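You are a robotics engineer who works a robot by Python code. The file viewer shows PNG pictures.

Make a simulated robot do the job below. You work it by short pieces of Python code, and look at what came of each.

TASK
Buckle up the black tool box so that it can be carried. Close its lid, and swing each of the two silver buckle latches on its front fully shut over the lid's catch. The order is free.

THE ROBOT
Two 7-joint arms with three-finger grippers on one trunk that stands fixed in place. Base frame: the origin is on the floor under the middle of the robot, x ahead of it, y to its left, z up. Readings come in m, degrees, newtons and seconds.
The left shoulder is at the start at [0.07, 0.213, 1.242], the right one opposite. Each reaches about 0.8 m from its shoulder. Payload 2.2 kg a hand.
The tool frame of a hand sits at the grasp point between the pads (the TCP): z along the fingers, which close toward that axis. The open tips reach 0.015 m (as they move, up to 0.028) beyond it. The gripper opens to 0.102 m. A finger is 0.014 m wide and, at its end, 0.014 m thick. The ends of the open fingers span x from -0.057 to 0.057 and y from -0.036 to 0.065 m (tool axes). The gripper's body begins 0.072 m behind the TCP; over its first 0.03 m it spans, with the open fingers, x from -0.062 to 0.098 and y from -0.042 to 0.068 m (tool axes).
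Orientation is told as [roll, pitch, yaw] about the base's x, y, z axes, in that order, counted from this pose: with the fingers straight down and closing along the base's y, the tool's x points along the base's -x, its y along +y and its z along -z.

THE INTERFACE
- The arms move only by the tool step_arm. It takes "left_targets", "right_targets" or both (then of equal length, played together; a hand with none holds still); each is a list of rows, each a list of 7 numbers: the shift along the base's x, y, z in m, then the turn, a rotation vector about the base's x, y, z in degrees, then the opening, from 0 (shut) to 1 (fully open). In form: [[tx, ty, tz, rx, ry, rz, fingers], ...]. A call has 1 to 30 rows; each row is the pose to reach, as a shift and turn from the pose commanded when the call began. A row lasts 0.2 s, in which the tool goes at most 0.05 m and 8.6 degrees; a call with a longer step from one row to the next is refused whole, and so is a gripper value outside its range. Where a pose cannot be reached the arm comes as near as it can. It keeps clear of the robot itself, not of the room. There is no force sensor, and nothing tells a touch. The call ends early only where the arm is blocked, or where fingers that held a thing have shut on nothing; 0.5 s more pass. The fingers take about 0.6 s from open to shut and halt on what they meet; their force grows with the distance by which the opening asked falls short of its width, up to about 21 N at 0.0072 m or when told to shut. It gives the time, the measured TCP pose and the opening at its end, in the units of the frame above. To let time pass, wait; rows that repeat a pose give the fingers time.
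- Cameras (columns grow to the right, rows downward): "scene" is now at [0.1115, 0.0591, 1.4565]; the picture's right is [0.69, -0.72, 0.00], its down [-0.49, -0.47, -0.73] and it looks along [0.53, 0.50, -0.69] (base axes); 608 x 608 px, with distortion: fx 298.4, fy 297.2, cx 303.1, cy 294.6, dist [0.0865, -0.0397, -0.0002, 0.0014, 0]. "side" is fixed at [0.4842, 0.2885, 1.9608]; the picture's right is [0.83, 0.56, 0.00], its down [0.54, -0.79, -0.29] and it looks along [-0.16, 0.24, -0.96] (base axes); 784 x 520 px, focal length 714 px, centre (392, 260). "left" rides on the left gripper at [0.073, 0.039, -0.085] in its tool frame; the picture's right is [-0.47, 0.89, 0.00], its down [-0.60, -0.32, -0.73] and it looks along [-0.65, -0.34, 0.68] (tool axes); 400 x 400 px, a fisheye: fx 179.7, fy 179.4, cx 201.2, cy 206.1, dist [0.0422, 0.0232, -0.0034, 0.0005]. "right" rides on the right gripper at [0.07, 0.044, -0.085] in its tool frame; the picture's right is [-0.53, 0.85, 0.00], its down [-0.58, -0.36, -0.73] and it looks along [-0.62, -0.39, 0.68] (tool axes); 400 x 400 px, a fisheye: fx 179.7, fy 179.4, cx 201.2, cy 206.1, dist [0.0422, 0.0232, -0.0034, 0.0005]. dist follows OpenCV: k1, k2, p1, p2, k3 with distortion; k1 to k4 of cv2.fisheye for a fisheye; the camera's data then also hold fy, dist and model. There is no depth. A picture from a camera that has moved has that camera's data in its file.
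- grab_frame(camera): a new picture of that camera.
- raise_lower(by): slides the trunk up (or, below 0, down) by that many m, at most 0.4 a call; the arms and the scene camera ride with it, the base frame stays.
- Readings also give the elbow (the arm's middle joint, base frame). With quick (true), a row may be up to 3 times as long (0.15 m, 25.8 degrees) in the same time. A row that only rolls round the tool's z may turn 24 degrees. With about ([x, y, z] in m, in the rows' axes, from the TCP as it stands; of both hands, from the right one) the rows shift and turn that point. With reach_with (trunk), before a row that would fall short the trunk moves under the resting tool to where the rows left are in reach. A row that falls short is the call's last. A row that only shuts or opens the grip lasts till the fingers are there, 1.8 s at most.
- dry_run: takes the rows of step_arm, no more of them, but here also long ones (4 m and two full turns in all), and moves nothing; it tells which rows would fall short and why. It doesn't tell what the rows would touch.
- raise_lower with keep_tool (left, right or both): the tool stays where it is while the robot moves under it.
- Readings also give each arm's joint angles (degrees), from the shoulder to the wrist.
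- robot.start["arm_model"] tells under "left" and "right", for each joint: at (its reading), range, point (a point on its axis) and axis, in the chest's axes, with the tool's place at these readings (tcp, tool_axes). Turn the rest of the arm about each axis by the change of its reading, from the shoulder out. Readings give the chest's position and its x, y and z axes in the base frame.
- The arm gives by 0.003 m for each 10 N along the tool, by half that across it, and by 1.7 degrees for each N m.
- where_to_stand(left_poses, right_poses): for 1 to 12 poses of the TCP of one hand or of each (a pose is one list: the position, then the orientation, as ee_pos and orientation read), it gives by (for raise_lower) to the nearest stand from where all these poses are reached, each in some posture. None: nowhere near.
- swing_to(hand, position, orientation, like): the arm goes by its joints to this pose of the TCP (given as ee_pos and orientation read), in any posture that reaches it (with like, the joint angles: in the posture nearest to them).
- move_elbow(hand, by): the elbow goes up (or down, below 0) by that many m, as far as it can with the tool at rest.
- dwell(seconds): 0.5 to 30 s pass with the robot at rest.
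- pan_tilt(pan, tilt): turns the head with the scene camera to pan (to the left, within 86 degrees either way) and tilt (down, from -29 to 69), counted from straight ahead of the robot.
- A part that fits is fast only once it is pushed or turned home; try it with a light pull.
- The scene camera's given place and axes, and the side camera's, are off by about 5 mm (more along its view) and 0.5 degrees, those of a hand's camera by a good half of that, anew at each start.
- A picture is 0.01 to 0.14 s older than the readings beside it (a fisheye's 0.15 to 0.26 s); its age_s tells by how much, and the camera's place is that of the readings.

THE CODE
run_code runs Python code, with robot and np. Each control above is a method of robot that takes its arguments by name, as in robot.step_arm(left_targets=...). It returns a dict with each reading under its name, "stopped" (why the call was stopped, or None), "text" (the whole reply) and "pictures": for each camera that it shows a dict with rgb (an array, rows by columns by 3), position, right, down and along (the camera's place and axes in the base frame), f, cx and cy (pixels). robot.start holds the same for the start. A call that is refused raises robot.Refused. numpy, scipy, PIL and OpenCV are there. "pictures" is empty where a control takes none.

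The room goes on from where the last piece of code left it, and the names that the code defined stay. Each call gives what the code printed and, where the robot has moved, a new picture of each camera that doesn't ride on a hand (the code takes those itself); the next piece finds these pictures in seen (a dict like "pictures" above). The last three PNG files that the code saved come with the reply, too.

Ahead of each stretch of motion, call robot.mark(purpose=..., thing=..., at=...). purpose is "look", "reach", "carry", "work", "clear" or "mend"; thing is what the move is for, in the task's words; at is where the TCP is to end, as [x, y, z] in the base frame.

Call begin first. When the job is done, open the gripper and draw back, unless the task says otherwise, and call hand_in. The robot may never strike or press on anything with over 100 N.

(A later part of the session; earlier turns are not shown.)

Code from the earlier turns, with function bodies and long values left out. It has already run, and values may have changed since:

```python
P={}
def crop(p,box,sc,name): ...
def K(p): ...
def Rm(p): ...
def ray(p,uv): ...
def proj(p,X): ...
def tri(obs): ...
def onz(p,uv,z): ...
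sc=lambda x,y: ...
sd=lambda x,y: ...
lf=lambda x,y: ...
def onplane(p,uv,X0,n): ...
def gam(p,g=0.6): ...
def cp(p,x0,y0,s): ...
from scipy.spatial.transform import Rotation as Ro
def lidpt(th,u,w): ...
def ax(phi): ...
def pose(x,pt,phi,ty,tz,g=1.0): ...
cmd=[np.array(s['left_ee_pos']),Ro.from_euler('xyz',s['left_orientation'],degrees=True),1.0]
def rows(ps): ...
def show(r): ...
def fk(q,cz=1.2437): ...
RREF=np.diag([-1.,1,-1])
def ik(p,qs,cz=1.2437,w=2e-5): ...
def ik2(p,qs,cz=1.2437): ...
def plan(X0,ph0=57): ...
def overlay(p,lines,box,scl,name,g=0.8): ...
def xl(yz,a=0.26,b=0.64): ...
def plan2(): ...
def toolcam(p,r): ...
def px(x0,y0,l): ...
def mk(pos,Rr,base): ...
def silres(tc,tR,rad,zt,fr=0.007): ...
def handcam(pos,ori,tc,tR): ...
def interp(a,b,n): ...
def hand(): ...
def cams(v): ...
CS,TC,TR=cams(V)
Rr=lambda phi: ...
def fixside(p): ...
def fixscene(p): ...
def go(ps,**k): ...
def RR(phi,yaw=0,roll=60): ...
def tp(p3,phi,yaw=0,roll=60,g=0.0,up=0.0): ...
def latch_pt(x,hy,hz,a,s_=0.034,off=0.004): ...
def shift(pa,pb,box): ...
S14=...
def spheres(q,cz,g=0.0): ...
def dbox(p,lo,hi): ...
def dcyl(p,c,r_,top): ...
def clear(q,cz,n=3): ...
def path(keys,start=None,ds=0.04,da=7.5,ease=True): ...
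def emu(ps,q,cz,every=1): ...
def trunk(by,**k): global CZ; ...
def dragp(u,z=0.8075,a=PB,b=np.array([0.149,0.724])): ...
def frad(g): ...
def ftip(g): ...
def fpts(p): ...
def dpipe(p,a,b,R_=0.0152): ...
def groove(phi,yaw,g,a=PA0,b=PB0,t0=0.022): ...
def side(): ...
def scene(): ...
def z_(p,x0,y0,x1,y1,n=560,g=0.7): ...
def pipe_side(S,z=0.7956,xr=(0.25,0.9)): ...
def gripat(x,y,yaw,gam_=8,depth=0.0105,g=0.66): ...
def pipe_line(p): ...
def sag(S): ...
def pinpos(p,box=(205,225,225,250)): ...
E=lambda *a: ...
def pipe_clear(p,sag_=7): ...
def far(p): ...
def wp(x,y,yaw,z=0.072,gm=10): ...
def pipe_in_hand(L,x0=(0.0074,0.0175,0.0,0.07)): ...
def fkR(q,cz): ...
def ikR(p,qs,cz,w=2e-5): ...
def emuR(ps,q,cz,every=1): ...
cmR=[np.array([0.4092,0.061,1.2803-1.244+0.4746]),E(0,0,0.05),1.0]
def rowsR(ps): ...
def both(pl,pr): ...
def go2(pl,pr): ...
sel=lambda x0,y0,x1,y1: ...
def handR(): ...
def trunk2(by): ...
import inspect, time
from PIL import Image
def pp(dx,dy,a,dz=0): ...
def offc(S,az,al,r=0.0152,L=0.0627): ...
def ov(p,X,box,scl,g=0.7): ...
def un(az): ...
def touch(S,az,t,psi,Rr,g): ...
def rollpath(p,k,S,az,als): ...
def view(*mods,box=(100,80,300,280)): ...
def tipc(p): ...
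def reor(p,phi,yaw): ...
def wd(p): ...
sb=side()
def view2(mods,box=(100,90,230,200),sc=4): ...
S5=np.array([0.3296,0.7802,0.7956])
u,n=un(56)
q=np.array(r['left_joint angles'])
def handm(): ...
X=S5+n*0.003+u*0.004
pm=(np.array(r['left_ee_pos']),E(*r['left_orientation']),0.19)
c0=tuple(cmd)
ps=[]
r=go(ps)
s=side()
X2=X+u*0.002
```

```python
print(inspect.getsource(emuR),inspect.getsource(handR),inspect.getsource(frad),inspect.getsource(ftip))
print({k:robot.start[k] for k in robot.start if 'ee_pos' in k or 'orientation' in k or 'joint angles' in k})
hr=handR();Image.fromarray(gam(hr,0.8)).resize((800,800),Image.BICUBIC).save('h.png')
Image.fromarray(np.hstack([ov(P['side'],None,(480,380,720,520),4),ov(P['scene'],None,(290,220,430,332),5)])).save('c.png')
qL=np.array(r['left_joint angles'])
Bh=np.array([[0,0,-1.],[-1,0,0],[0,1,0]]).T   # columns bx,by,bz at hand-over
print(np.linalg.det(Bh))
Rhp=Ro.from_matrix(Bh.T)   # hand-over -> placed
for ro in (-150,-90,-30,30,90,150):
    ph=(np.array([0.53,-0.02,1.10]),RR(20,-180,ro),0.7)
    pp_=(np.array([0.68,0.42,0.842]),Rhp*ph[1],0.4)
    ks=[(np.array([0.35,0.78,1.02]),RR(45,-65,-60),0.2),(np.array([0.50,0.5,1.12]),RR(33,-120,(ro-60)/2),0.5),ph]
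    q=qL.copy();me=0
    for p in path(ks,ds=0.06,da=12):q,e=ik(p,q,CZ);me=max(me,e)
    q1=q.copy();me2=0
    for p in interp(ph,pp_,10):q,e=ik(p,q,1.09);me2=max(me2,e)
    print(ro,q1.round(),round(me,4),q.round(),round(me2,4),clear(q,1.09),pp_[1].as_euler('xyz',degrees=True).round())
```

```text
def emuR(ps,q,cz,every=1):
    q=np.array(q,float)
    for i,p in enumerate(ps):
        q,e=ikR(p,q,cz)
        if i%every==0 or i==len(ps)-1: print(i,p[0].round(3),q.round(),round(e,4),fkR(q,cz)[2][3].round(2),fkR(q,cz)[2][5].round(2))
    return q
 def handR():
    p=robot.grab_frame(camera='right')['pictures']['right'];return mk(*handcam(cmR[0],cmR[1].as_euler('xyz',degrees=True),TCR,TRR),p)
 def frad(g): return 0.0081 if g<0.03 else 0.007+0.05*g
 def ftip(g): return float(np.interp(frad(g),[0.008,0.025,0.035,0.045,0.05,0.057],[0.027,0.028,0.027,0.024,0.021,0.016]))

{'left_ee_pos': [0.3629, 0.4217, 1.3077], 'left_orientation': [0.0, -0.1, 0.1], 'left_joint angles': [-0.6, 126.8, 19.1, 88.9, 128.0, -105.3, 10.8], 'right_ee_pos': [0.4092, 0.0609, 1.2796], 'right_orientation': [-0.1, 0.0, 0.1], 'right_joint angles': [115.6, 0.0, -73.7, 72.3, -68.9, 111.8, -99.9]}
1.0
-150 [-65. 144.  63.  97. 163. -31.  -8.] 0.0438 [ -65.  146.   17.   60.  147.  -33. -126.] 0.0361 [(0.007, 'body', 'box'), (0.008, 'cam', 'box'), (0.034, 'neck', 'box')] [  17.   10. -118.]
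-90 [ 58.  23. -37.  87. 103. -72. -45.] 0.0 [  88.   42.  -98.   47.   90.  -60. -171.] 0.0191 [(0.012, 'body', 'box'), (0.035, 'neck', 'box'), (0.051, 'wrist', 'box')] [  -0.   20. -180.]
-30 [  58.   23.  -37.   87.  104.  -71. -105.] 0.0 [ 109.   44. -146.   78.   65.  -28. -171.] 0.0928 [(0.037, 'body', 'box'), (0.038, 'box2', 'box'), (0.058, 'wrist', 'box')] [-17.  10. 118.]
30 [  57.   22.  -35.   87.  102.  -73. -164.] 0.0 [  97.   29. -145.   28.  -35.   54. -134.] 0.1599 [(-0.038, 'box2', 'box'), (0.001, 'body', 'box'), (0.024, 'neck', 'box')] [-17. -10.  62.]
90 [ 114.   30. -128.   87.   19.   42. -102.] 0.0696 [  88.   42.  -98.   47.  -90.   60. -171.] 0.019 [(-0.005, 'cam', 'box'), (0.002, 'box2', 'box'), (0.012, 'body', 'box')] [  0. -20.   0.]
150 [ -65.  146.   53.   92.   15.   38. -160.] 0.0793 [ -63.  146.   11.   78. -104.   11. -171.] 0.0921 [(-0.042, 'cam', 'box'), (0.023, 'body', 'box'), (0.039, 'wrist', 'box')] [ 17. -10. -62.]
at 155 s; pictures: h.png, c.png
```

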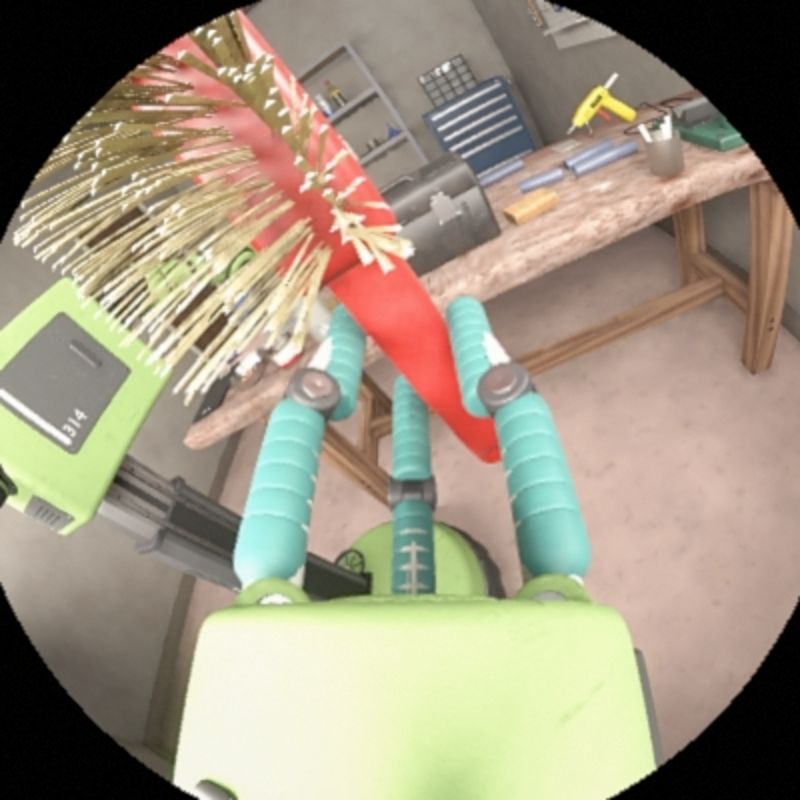

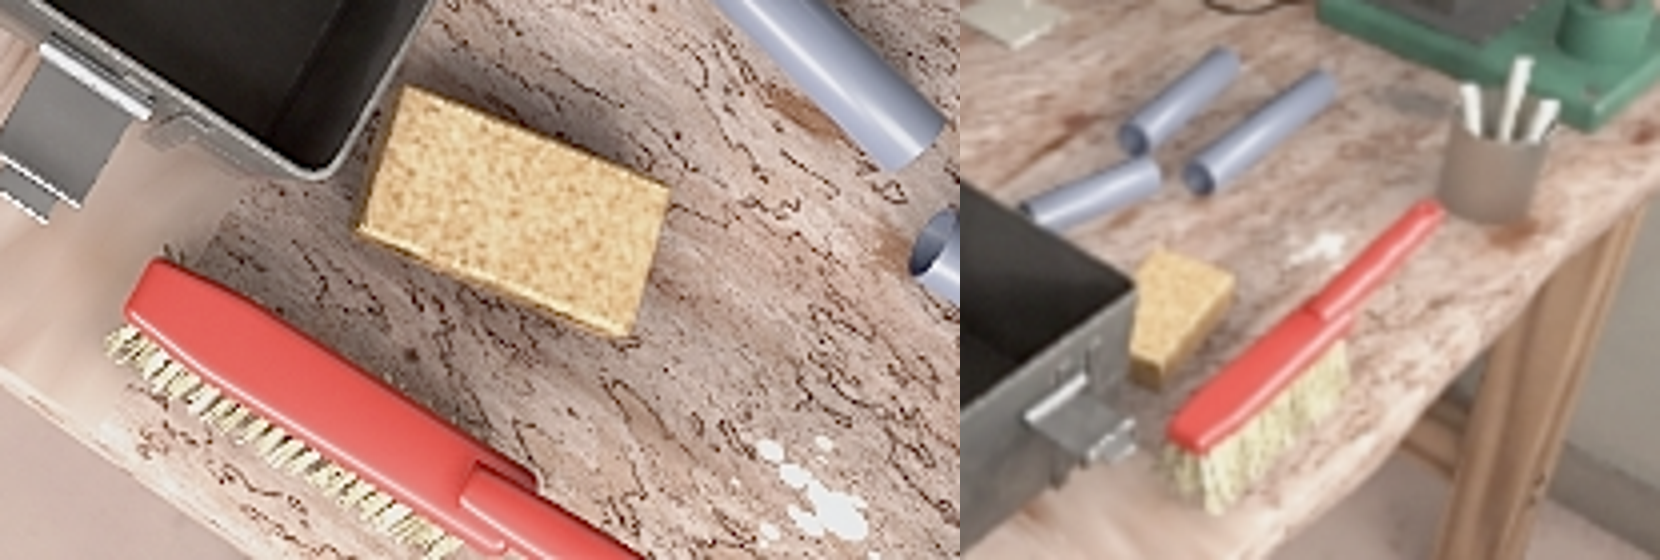

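```python
SK=20
Rg=RR(SK,-180,-150)
Rw=Rg.as_matrix()@RREF
for a in (90,-30,210): print(a,(Rw@[np.cos(np.radians(a)),np.sin(np.radians(a)),0]).round(2))
zL=Rw[:,2]
G=np.array([0.559+0.006+0.009,-0.172+0.026+0.002,1.03+0.135])
pre=(G-0.075*zL,Rg,0.8)
c0=tuple(cmd)
ks=[(c0[0]+[-0.003,-0.003,0.06],RR(49,-58,-62),0.2),(np.array([0.37,0.77,1.03]),RR(46,-68,-72),0.25),(np.array([0.52,0.58,1.14]),RR(38,-100,-98),0.45),(np.array([0.63,0.27,1.20]),RR(28,-145,-128),0.7),(pre[0]-0.08*zL+[0.012,0,0],RR(21,-175,-147),0.8),pre]
ps=path(ks,ds=0.048,da=8.3);print(len(ps))
q1=emu(ps,qL,CZ,2)
print(robot.dry_run(left_targets=rows(ps[:30]))['text'][:600])
```

```text
90 [ 0.5   0.3  -0.81]
-30 [-1. -0.  0.]
210 [ 0.5  -0.3   0.81]
26
0 [0.345 0.816 0.881] [ -1.  67.  28.  39.  75. -51. -60.] 0.0 [0.09 0.5  1.07] [(0.036, 'body', 'box'), (0.045, 'neck', 'box')]
2 [0.351 0.801 0.971] [-13.  70.  47.  52.  72. -63. -50.] 0.0 [0.07 0.5  1.09] [(0.068, 'body', 'box'), (0.11, 'cam', 'box')]
4 [0.38  0.756 1.046] [-14.  72.  54.  63.  73. -74. -41.] 0.0 [0.07 0.51 1.1 ] [(0.116, 'body', 'box'), (0.117, 'cam', 'box')]
6 [0.433 0.695 1.092] [-11.  78.  46.  67.  85. -74. -31.] 0.0 [0.08 0.51 1.13] [(0.127, 'cam', 'box'), (0.143, 'body', 'handle')]
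8 [0.489 0.628 1.123] [-13.  87.  36.  71. 101. -66. -23.] 0.0 [0.09 0.51 1.17] [(0.129, 'cam', 'handle'), (0.142, 'cam', 'box')]
10 [0.535 0.551 1.149] [-22.  97.  34.  74. 119. -57. -21.] 0.0 [0.11 0.51 1.22] [(0.126, 'cam', 'handle'), (0.158, 'cam', 'box')]
12 [0.575 0.47  1.169] [-35. 109.  39.  71. 138. -55. -23.] 0.0 [0.15 0.49 1.25] [(0.143, 'cam', 'handle'), (0.173, 'cam', 'box')]
14 [0.609 0.386 1.185] [-45. 118.  46.  68. 151. -55. -25.] 0.0 [0.2  0.47 1.27] [(0.177, 'cam', 'handle'), (0.182, 'cam', 'box')]
16 [0.629 0.296 1.197] [-53. 125.  53.  67. 161. -54. -25.] 0.0 [0.24 0.45 1.28] [(0.201, 'cam', 'box'), (0.23, 'cam', 'handle')]
18 [0.625 0.204 1.206] [-59. 131.  61.  69. 163. -55. -20.] 0.0 [0.26 0.42 1.28] [(0.248, 'cam', 'box'), (0.255, 'upper', 'box')]
20 [0.608 0.113 1.214] [-64. 138.  70.  71. 163. -54. -14.] 0.0 [0.29 0.4  1.27] [(0.257, 'upper', 'box'), (0.259, 'elbow', 'box')]
22 [0.59  0.022 1.218] [-65. 146.  74.  73. 163. -51.  -6.] 0.0144 [0.31 0.36 1.28] [(0.271, 'upper', 'box'), (0.276, 'elbow', 'box')]
24 [ 0.577 -0.057  1.199] [-65. 146.  73.  88. 163. -35.  -2.] 0.0473 [0.31 0.36 1.28] [(0.271, 'upper', 'box'), (0.276, 'elbow', 'box')]
25 [ 0.574 -0.074  1.191] [-65. 146.  72.  91. 163. -31.  -2.] 0.0571 [0.32 0.36 1.28] [(0.27, 'upper', 'box'), (0.275, 'elbow', 'box')]
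left hand would fall short: row 23, 24, 25, 26 (row 23: joint 1, 5 at its end (1 is at the shoulder); short by 0.033 m and 4.0 degrees; another posture of the arm reaches the last pose; with reach_with the robot looks for a place from which the rows are in reach)
at 155 s; pictures: scene, side
```

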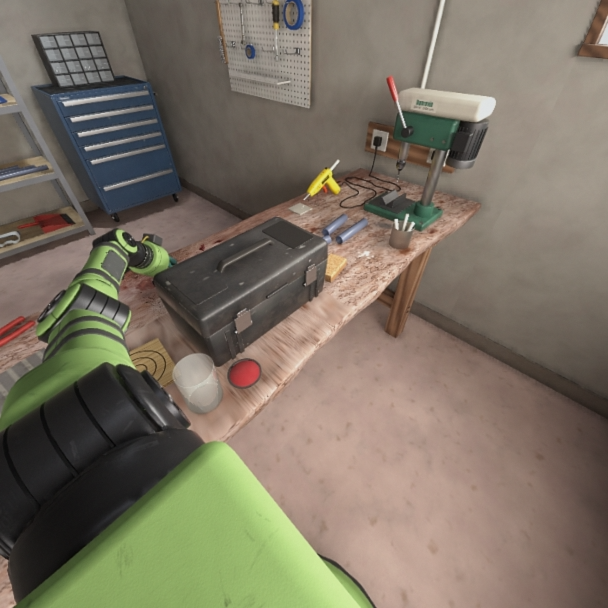

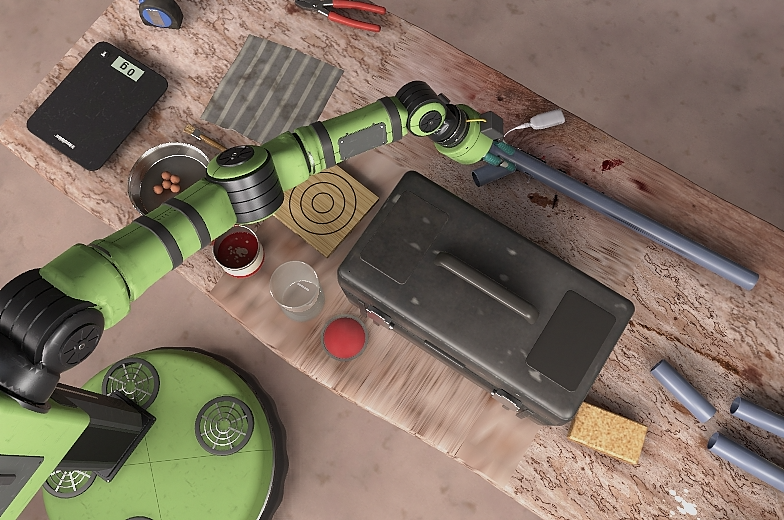

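```python
def trial(ks,show=False):
    ps=path(ks,ds=0.048,da=8.3);q=qL.copy();me=0;mc=(1,)
    for i,p in enumerate(ps):
        q,e=ik(p,q,CZ);me=max(me,e)
        if i>0: mc=min(mc,clear(q,CZ,1)[0])
    print(len(ps),q.round(),round(me,4),mc,fk(q,CZ)[2][3].round(2));return ps,q
k0=(c0[0]+[-0.003,-0.003,0.06],RR(46,-58,-60),0.2)
tail=[(pre[0]-0.07*zL+[0.015,0,-0.02],RR(20,-173,-144),0.8),pre]
A=trial([k0,(np.array([0.40,0.77,1.00]),RR(30,-68,-60),0.2),(np.array([0.58,0.58,1.05]),RR(18,-92,-60),0.3),(np.array([0.66,0.27,1.09]),RR(14,-135,-90),0.6)]+tail)
B=trial([k0,(np.array([0.37,0.75,0.99]),RR(32,-70,-60),0.2),(np.array([0.50,0.52,1.04]),RR(18,-95,-60),0.3),(np.array([0.61,0.24,1.07]),RR(14,-135,-90),0.6)]+tail)
C=trial([k0,(np.array([0.37,0.75,0.99]),RR(36,-70,-62),0.2),(np.array([0.50,0.52,1.05]),RR(24,-100,-70),0.3),(np.array([0.60,0.24,1.09]),RR(20,-142,-105),0.6)]+tail)
```

```text
26 [ 72.   6. -29.  66.  94. -81.  17.] 0.0 (0.02, 'elbow', 'box') [0.37 0.23 1.11]
25 [ 72.   5. -27.  66.  92. -82.  17.] 0.0 (0.013, 'cam', 'handle') [0.37 0.23 1.1 ]
24 [ 73.   7. -31.  66.  95. -80.  17.] 0.0 (0.019, 'elbow', 'box') [0.37 0.23 1.11]
at 155 s; pictures: none, as the robot has not moved
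```

```python
RT=(np.array([0.55,0.0,0.99]),cmR[1],0.0)
G=RT[0]+[-0.001+0.006+0.009,-0.002+0.028,0.135]
pre=(G-0.075*zL,Rg,0.8)
tail=[(pre[0]-0.06*zL+[0.012,0,-0.015],RR(20,-168,-138),0.8),pre]
for dz in (0.0,0.02,0.04):
    C=trial([k0,(np.array([0.37,0.76,1.00+dz/2]),RR(38,-70,-62),0.2),(np.array([0.52,0.56,1.06+dz]),RR(26,-100,-70),0.35),(np.array([0.60,0.33,1.10+dz]),RR(20,-138,-102),0.6)]+tail)
    if dz==0.02: PL,qh=C
n_=len(PL);f=np.clip((np.arange(1,n_+1)-(n_-16))/13,0,1);f=f*f*(3-2*f)
PR=interp(tuple(cmR),RT,f)
emuR(PR,[62.4,44,-66.4,56.6,-16.7,80.4,-97.9],CZ,50)
emu(PL,qL,CZ,2)
print(robot.dry_run(**both(PL,PR))['text'][:600])
# placing
Rp=Ro.from_euler('x',6,degrees=True)*Rhp*Rg
for cz in (1.174,1.12,1.08):
    ph=(G+[0,0,cz-CZ],Rg,0.4);q=qh.copy();me=0;mc=(1,)
    for p in path([(np.array([0.66,0.30,0.90]),Rp,0.4),(np.array([0.68,0.408,0.845]),Rp,0.4)],start=ph):
        q,e=ik(p,q,cz);me=max(me,e);mc=min(mc,clear(q,cz,1)[0])
    print(cz,q.round(),round(me,4),mc)
```

```text
22 [ 64.  28. -26.  72. 109. -89.   8.] 0.0 (0.034, 'elbow', 'box') [0.33 0.34 1.08]
22 [ 65.  29. -27.  72. 111. -88.   8.] 0.0 (0.044, 'elbow', 'box') [0.33 0.35 1.08]
23 [ 66.  30. -29.  72. 112. -87.   7.] 0.0 (0.048, 'body', 'box') [0.33 0.35 1.09]
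0 [ 0.56 -0.17  1.03] [ 63.  44. -67.  57. -17.  80. -98.] 0.0 [ 0.28 -0.4   1.08] [ 0.56 -0.38  1.03]
21 [0.55 0.   0.99] [ 58.  31. -70.  68. -21.  56. -99.] 0.0 [ 0.31 -0.34  1.04] [ 0.55 -0.21  0.99]
0 [0.345 0.816 0.882] [ -3.  67.  30.  40.  75. -50. -61.] 0.0 [0.09 0.5  1.07] [(0.035, 'body', 'box'), (0.042, 'neck', 'box')]
2 [0.353 0.793 0.971] [-17.  65.  53.  59.  73. -60. -58.] 0.0 [0.06 0.5  1.07] [(0.057, 'body', 'box'), (0.096, 'neck', 'box')]
4 [0.39  0.73  1.029] [-18.  63.  58.  73.  77. -66. -55.] 0.0 [0.05 0.49 1.06] [(0.081, 'body', 'box'), (0.094, 'cam', 'box')]
6 [0.449 0.66  1.055] [-14.  64.  50.  80.  83. -64. -52.] 0.0 [0.06 0.49 1.06] [(0.081, 'cam', 'box'), (0.082, 'body', 'handle')]
8 [0.505 0.587 1.074] [ -6.  67.  36.  85.  89. -59. -49.] 0.0 [0.08 0.5  1.07] [(0.077, 'cam', 'handle'), (0.081, 'body', 'handle')]
10 [0.547 0.504 1.092] [ 12.  69.  16.  86.  98. -59. -44.] 0.0 [0.12 0.5  1.08] [(0.059, 'cam', 'handle'), (0.091, 'cam', 'box')]
12 [0.583 0.417 1.106] [ 34.  61.  -2.  83.  98. -66. -37.] 0.0 [0.18 0.48 1.07] [(0.072, 'elbow', 'box'), (0.074, 'cam', 'handle')]
14 [0.6   0.326 1.121] [ 45.  52.  -9.  82. 101. -71. -30.] 0.0 [0.22 0.45 1.06] [(0.044, 'elbow', 'box'), (0.051, 'upper', 'box')]
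16 [0.593 0.247 1.14 ] [ 54.  46. -17.  81. 103. -78. -14.] 0.0 [0.26 0.42 1.07] [(0.058, 'elbow', 'box'), (0.065, 'upper', 'box')]
18 [0.579 0.172 1.155] [ 60.  38. -22.  79. 106. -83.  -1.] 0.0 [0.3  0.39 1.08] [(0.077, 'elbow', 'box'), (0.084, 'upper', 'box')]
20 [0.567 0.109 1.153] [ 64.  31. -26.  74. 110. -87.   6.] 0.0 [0.32 0.36 1.08] [(0.104, 'elbow', 'box'), (0.111, 'upper', 'box')]
21 [0.564 0.096 1.151] [ 65.  29. -27.  72. 111. -88.   8.] 0.0 [0.33 0.35 1.08] [(0.11, 'elbow', 'box'), (0.117, 'upper', 'box')]
every row is in reach
1.174 [  71.   29.  -66.   25.   65.  -61. -125.] 0.0 (0.021, 'body', 'box')
1.12 [  75.   34.  -67.   37.   65.  -68. -120.] 0.0 (0.021, 'body', 'box')
1.08 [  79.   36.  -67.   40.   65.  -73. -119.] 0.0 (0.021, 'body', 'box')
at 155 s; pictures: scene, side
```

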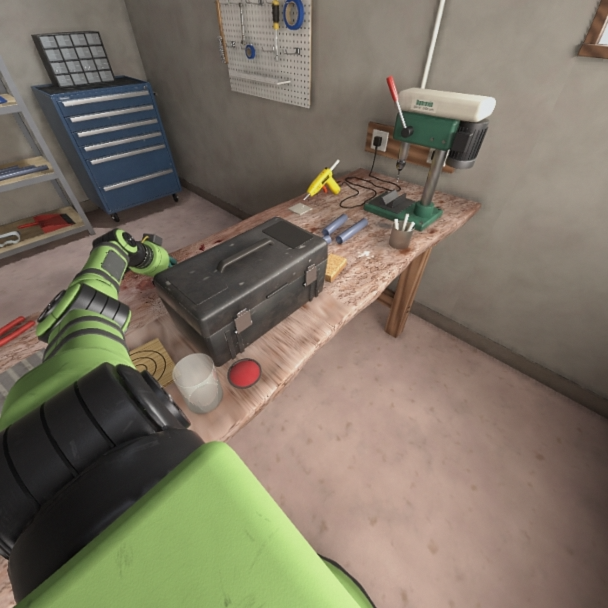

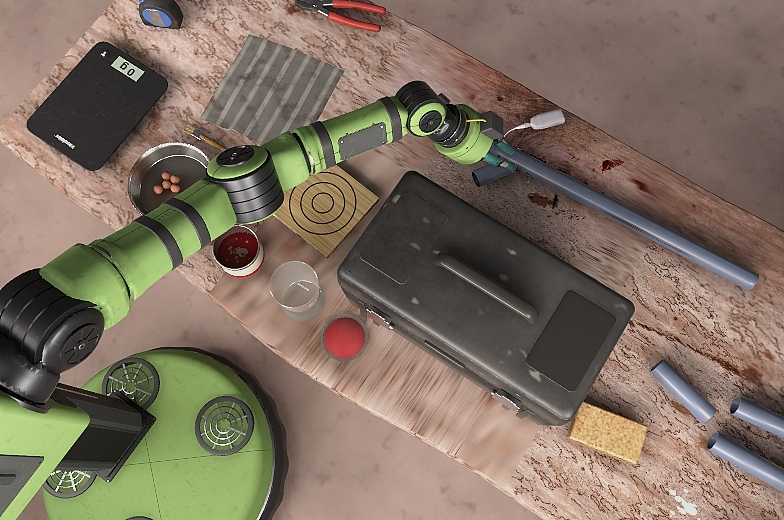

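```python
dz=0.03
PL,qh=trial([k0,(np.array([0.37,0.76,1.00+dz/2]),RR(38,-70,-62),0.2),(np.array([0.53,0.565,1.06+dz]),RR(26,-100,-70),0.35),(np.array([0.615,0.335,1.10+dz]),RR(20,-138,-102),0.6)]+tail)
n_=len(PL);f=np.clip((np.arange(1,n_+1)-(n_-16))/13,0,1);f=f*f*(3-2*f)
PR=interp(tuple(cmR),RT,f)
d=robot.dry_run(**both(PL,PR))['text'];print(d[:300])
if d.startswith('every row') and qh[1]<50:
    robot.mark(purpose='mend',thing='red hand brush, pass it to the left hand',at=[float(v) for v in G])
    r=go2(PL,PR)
    h=hand();hr=handR()
    Image.fromarray(np.hstack([ov(p,None,(0,0,400,400),2.2,0.9) for p in (h,hr)])).save('h.png')
    s=side();Image.fromarray(np.hstack([ov(p,None,(440,100,580,220),6) for p in (s,S14)])).save('c.png');print(shift(sb,s,(430,245,545,325)))
```

```text
22 [ 65.  29. -27.  72. 111. -88.   8.] 0.0 (0.049, 'body', 'box') [0.33 0.35 1.08]
left hand would fall short: row 18, 19, 20, 21, 22 (row 18: joint 1, 5 at its end (1 is at the shoulder); short by 0.02 m and 4.0 degrees; another posture of the arm reaches the last pose; with reach_with the robot looks for a place from which the rows are in reach)
at 155 s; pictures: scene, side
```

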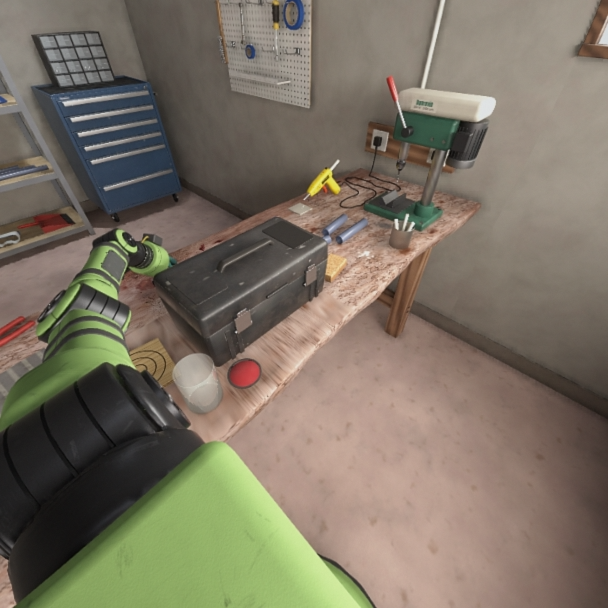

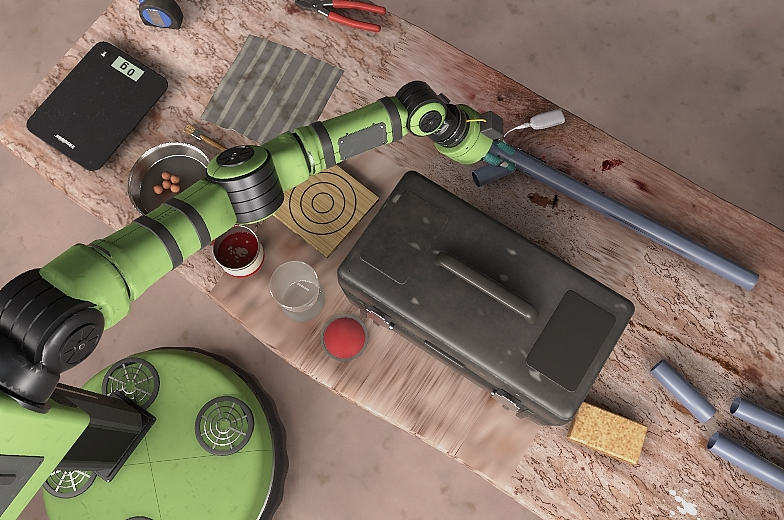

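```python
dz=0.012
PL,qh=trial([k0,(np.array([0.37,0.76,1.00+dz/2]),RR(38,-70,-62),0.2),(np.array([0.52,0.56,1.06+dz]),RR(26,-100,-70),0.35),(np.array([0.60,0.33,1.105+dz]),RR(20,-138,-102),0.6)]+tail)
n_=len(PL);f=np.clip((np.arange(1,n_+1)-(n_-16))/13,0,1);f=f*f*(3-2*f)
PR=interp(tuple(cmR),RT,f)
d=robot.dry_run(**both(PL,PR))['text'];print(d[:300])
if d.startswith('every row') and qh[1]<50:
    robot.mark(purpose='mend',thing='red hand brush, pass it to the left hand',at=[float(v) for v in G])
    r=go2(PL,PR)
    h=hand();hr=handR()
    Image.fromarray(np.hstack([ov(p,None,(0,0,400,400),2.2,0.9) for p in (h,hr)])).save('h.png')
    s=side();Image.fromarray(np.hstack([ov(p,None,(440,100,580,220),6) for p in (s,S14)])).save('c.png');print(shift(sb,s,(430,245,545,325)))
```

```text
22 [ 65.  28. -27.  72. 110. -89.   8.] 0.0 (0.042, 'elbow', 'box') [0.33 0.34 1.08]
every row is in reach
stopped None t 159.7 chest [0.0007, 0.0008, 1.1742]
left [0.5648, 0.0954, 1.1503] [-67.2, -28.2, -10.9] 0.0803 [67.3, 31.9, -34.2, 72.2, 115.8, -84.1, 5.9] [0.3211, 0.3584, 1.0957] err [ 0.0008 -0.0011 -0.0004] [-0.  -0.2  0.3]
right [0.5489, 0.0003, 0.9878] [179.3, 89.5, 89.2] 0.0305 [57.3, 30.5, -68.2, 67.5, -22.1, 57.0, -98.8] [0.3085, -0.3421, 1.0347] err [-0.0011  0.0003 -0.0022] [ 0.5 -0.  -0.1]
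(array([0., 0., 0.]), np.float32(0.9956343))
at 160 s; pictures: scene, side, h.png, c.png
```

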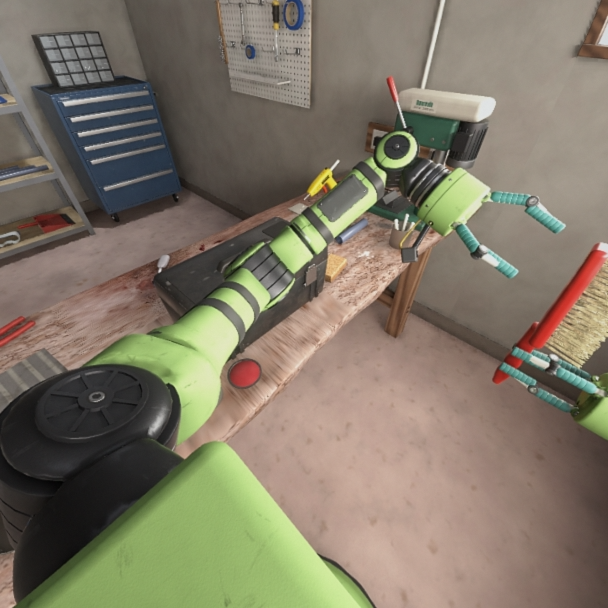

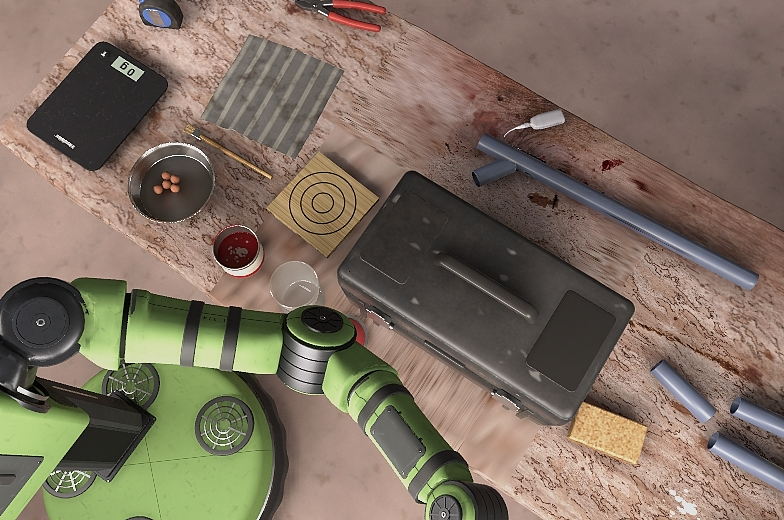

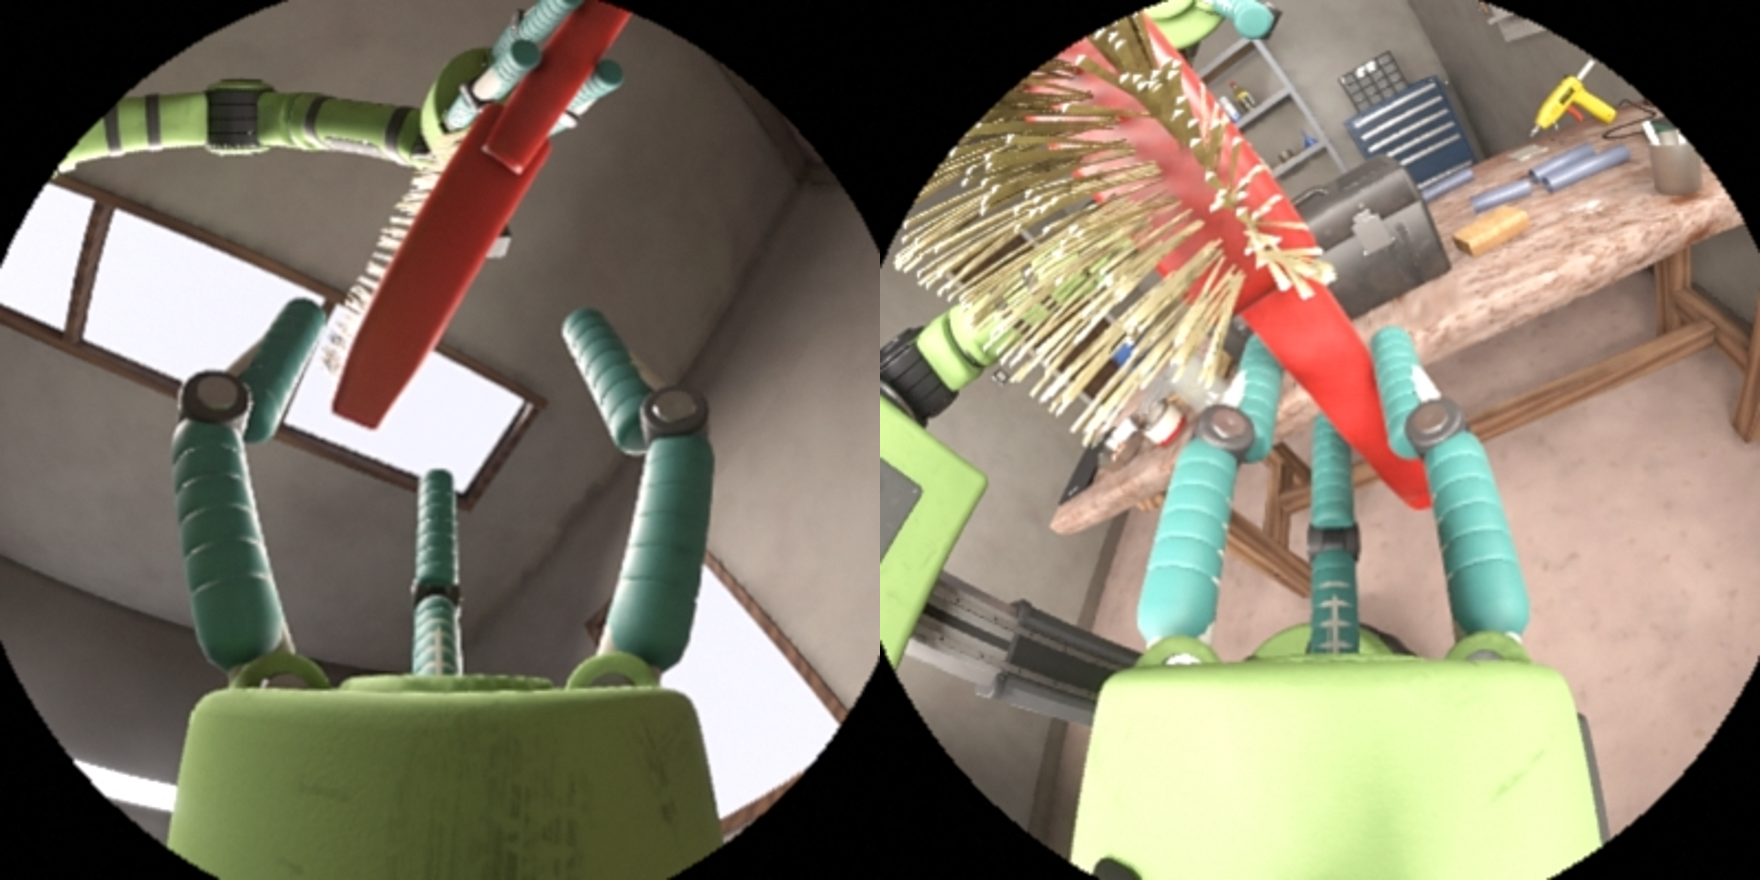

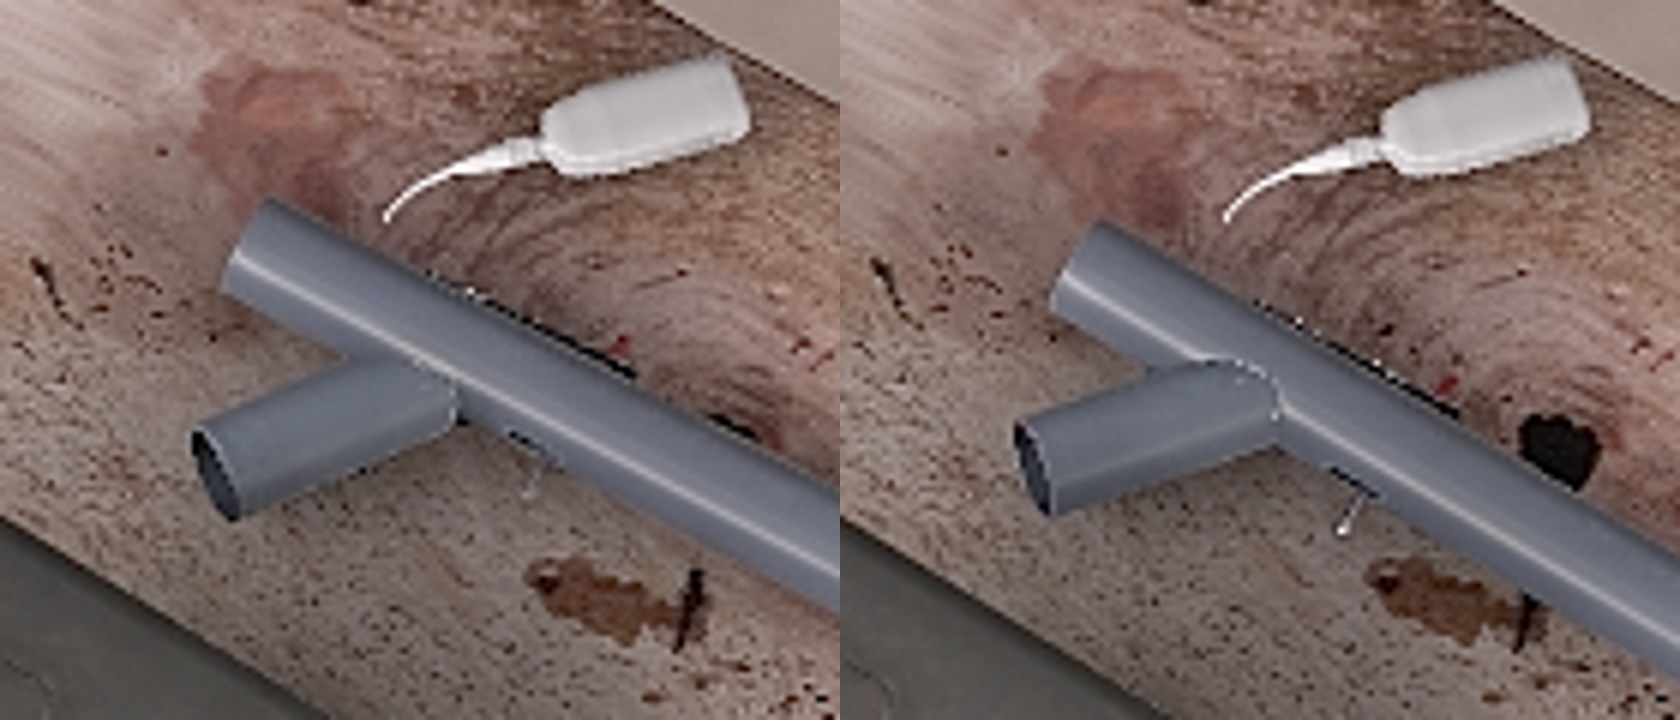

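```python
sc=scene();h=handm()
crop(sc,(470,180,608,400),6,'c.png')
Image.fromarray(ov(h,None,(120,0,320,220),5.5,0.7)).save('h.png')
for p in (tuple(cmd),tuple(cmR[:2])+(0.33,)):
    print((proj(sc,[X[24::25].mean(0) for X in fpts(p)])-[470,180])*6)
```

```text
[[222.34207679 521.88641503]
 [260.63803821 554.61895254]
 [537.52587881 291.17579945]]
[[ 277.52040027  986.3448552 ]
 [ 269.5980763  1016.90789044]
 [ 196.72570984 1108.59731388]]
at 160 s; pictures: c.png, h.png
```

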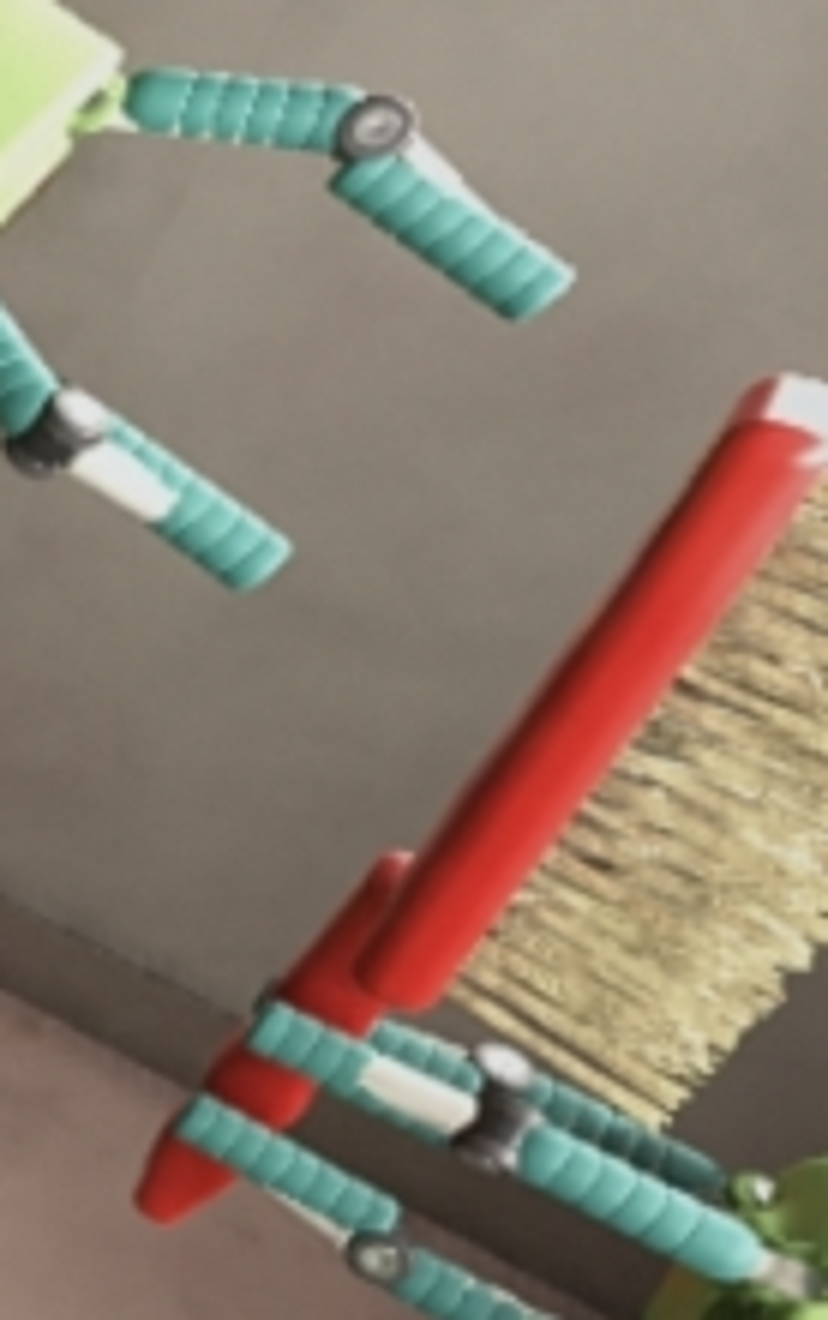

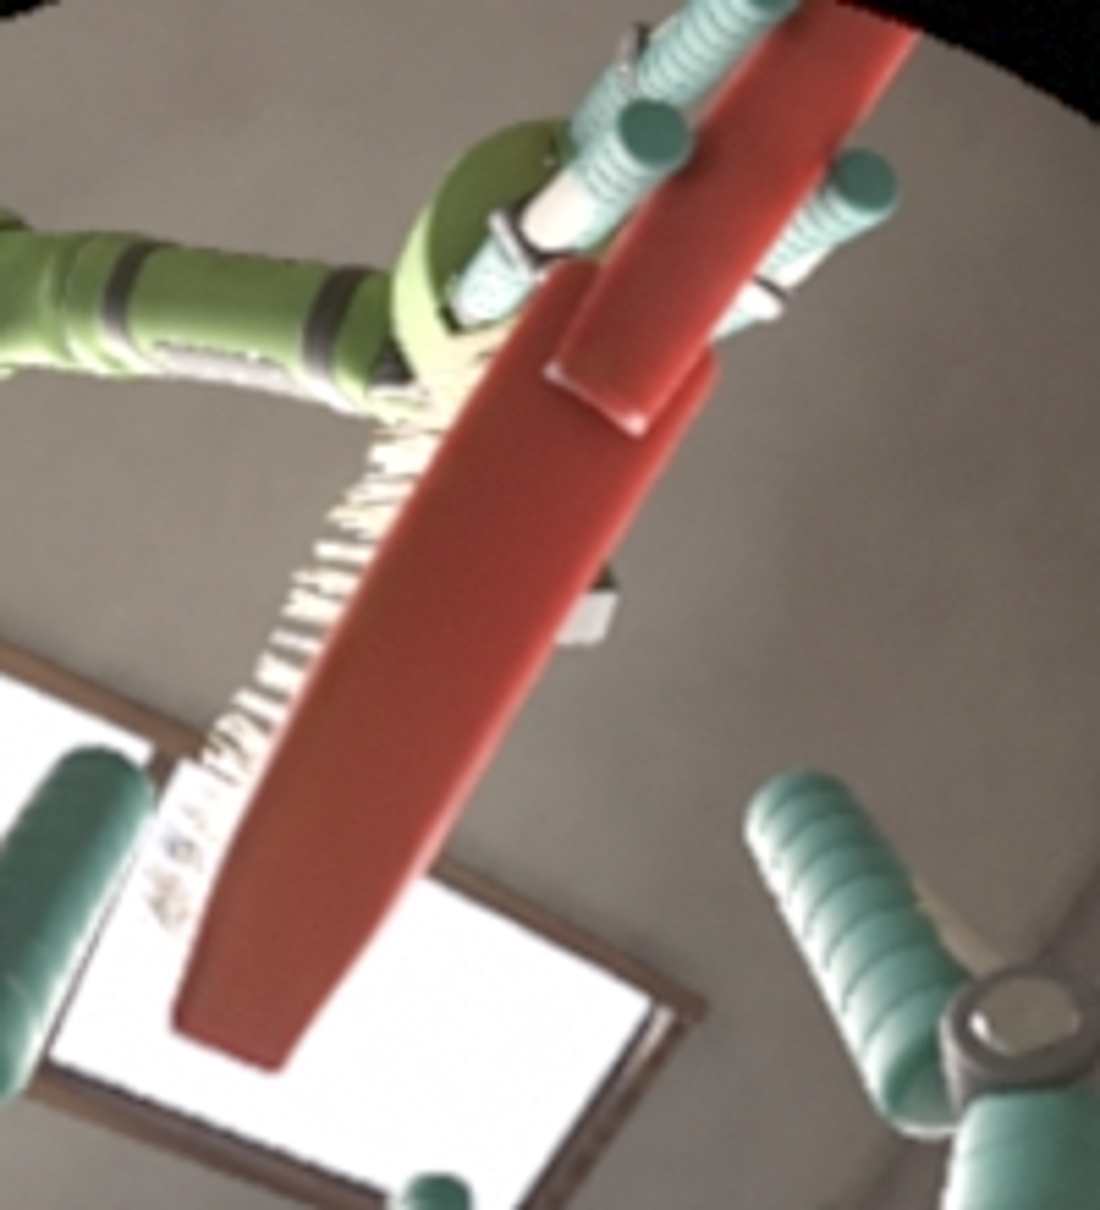

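```python
a=cp(h,120,0,5.5);b=cp(sc,470,180,6)
for nm,u1,u2 in (('head near',(178,1028),(737,420)),('head far',(278,1068),(775,380)),('low near',(560,270),(358,975)),('handle top far',(638,425),(392,857))):
    print(nm,tri([a(*u1),b(*u2)]))
def ony(pu,y):
    o,d=ray(*pu);return (o+d*(y-o[1])/d[1]).round(4)
def onx(pu,x):
    o,d=ray(*pu);return (o+d*(x-o[0])/d[0]).round(4)
for u in ((172,1022),(222,860),(305,690),(395,520),(480,380),(545,280)):print('L',ony(a(*u),0.016))
for u in ((285,1068),(425,875),(510,725),(600,570),(718,380)):print('R',ony(a(*u),0.016))
for u in ((737,425),(815,465),(590,650),(670,690),(440,860),(520,895),(358,975),(430,1010),(660,1125),(820,950)):print('S',onx(b(*u),0.537))
```

```text
head near (array([0.5447, 0.0258, 1.1876]), [0.0011, 0.0011])
head far (array([0.5654, 0.0235, 1.1879]), [0.0009, 0.0009])
low near (array([0.5376, 0.0172, 1.0367]), [0.0006, 0.0006])
handle top far (array([0.5617, 0.0245, 1.0545]), [0.0008, 0.0008])
L [0.5439 0.016  1.1899]
L [0.5389 0.016  1.157 ]
L [0.5379 0.016  1.1233]
L [0.5369 0.016  1.0901]
L [0.5368 0.016  1.0615]
L [0.5369 0.016  1.0398]
R [0.5681 0.016  1.1896]
R [0.5736 0.016  1.1428]
R [0.573 0.016 1.111]
R [0.5723 0.016  1.0783]
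R [0.5719 0.016  1.0358]
S [0.537  0.0264 1.1915]
S [0.537  0.0135 1.1889]
S [0.537  0.0223 1.1384]
S [0.537  0.008  1.1365]
S [0.537  0.0193 1.0766]
S [0.537  0.0042 1.0768]
S [0.537  0.0174 1.0365]
S [0.537  0.0026 1.0365]
S [ 0.537  -0.0419  1.0358]
S [ 0.537  -0.0386  1.0946]
at 160 s; pictures: none, as the robot has not moved
```

```python
Rg=RR(17.2,-180,-150);G=np.array([0.5628,0.0242,1.123])
robot.mark(purpose='mend',thing='red hand brush, take it with the left hand',at=[float(v) for v in G])
ps=interp(tuple(cmd),(G,Rg,0.66),[0.2,0.52,0.82,1.0])
r=go2(ps+[(G,Rg,0.58),(G,Rg,0.48),(G,Rg,0.0)],None)
h=handm();sc=scene()
crop(sc,(470,200,608,400),5,'c.png');Image.fromarray(ov(h,None,(0,0,400,400),2.5,0.8)).save('h.png')
```

```text
stopped None t 162.2 chest [0.0007, 0.0007, 1.1742]
left [0.5629, 0.0237, 1.1234] [-70.3, -28.9, -9.5] 0.0497 [62.8, 25.4, -36.1, 76.2, 111.5, -75.2, 7.2] [0.3318, 0.3277, 1.0693] err [ 0.0001 -0.0005  0.0004] [-0.  -0.4  0.2]
at 162 s; pictures: scene, side, c.png, h.png
```

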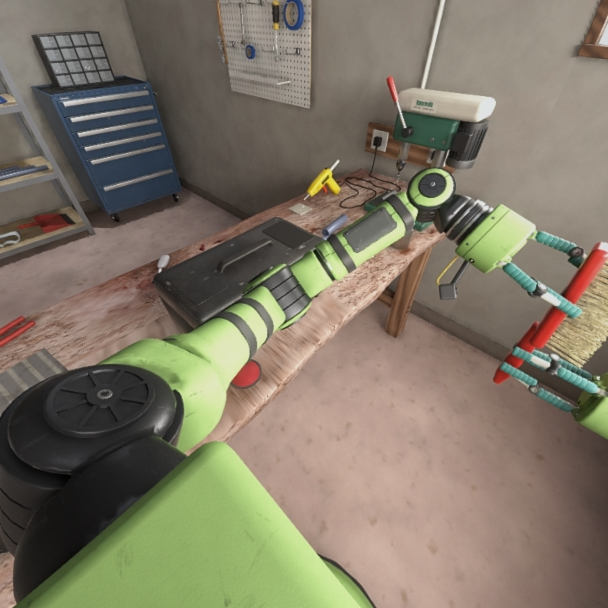

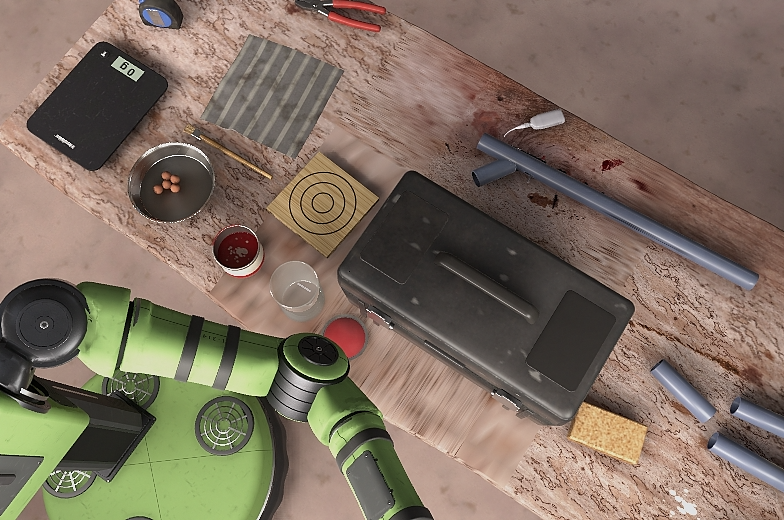

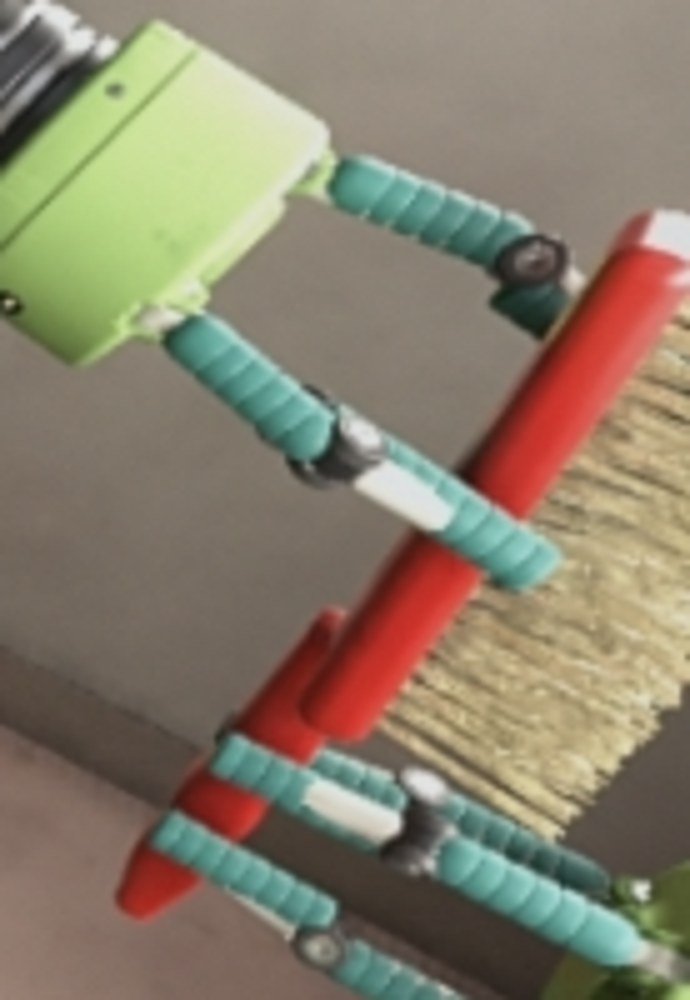

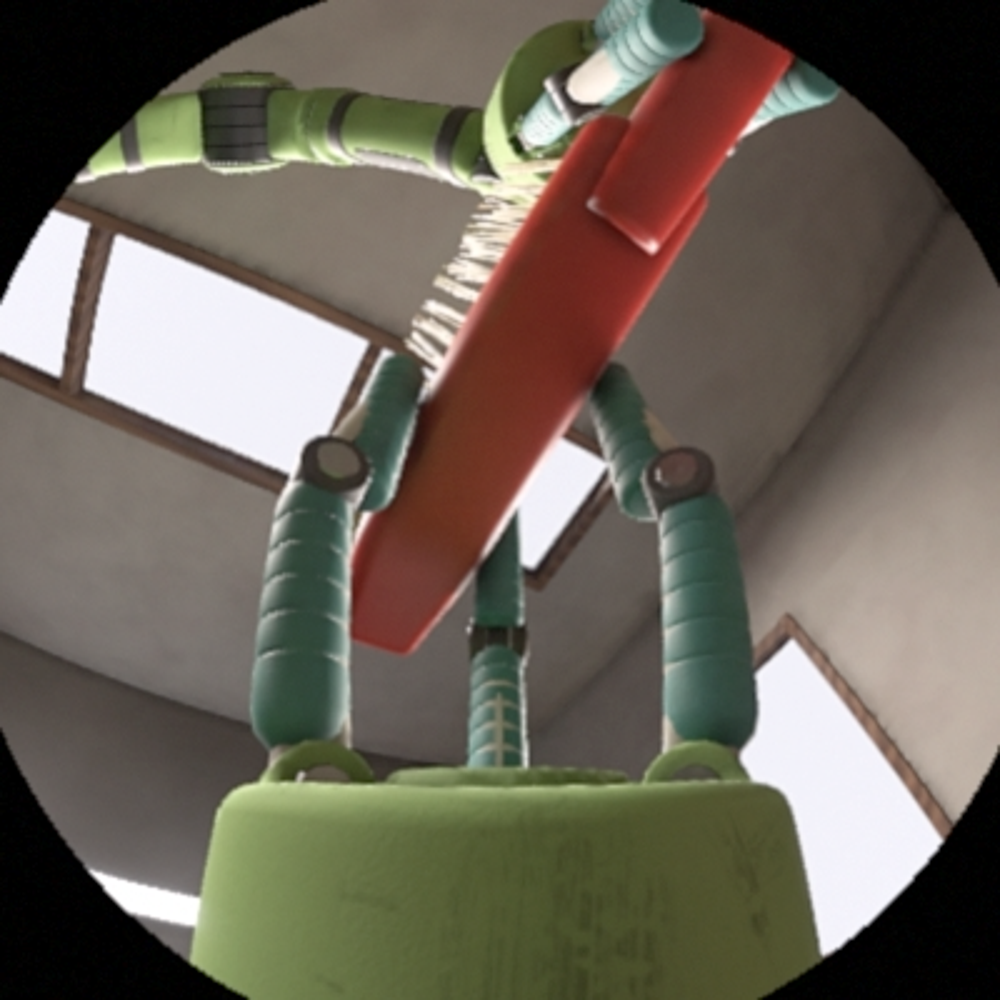

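```python
R0=tuple(cmR);R1=(R0[0]+[-0.03,-0.17,0],R0[1],1.0)
robot.mark(purpose='clear',thing='red hand brush, right hand lets go',at=[float(v) for v in R1[0]])
PR=[(R0[0],R0[1],0.58)]+path([(R0[0]+[0,-0.08,0],R0[1],0.6),R1],start=(R0[0],R0[1],0.58))
r=go2(None,PR);print(r['left_grip_width'],r['left_ee_pos'],r['left_orientation'])
h0=h;h=handm();sc=scene()
crop(sc,(470,200,608,400),5,'c.png');Image.fromarray(ov(h,None,(0,0,400,400),2.5,0.8)).save('h.png')
```

```text
stopped None t 164.3 chest [0.0006, 0.0006, 1.1743]
right [0.5191, -0.169, 0.9874] [160.0, 89.9, 69.7] 0.0995 [53.1, 49.6, -64.2, 67.7, -16.8, 75.2, -102.3] [0.2477, -0.4255, 1.0532] err [-0.0009  0.001  -0.0026] [ 0.1 -0.  -0.3]
0.0497 [0.5613, 0.0242, 1.1216] [-70.0, -28.7, -9.5]
at 164 s; pictures: scene, side, c.png, h.png
```

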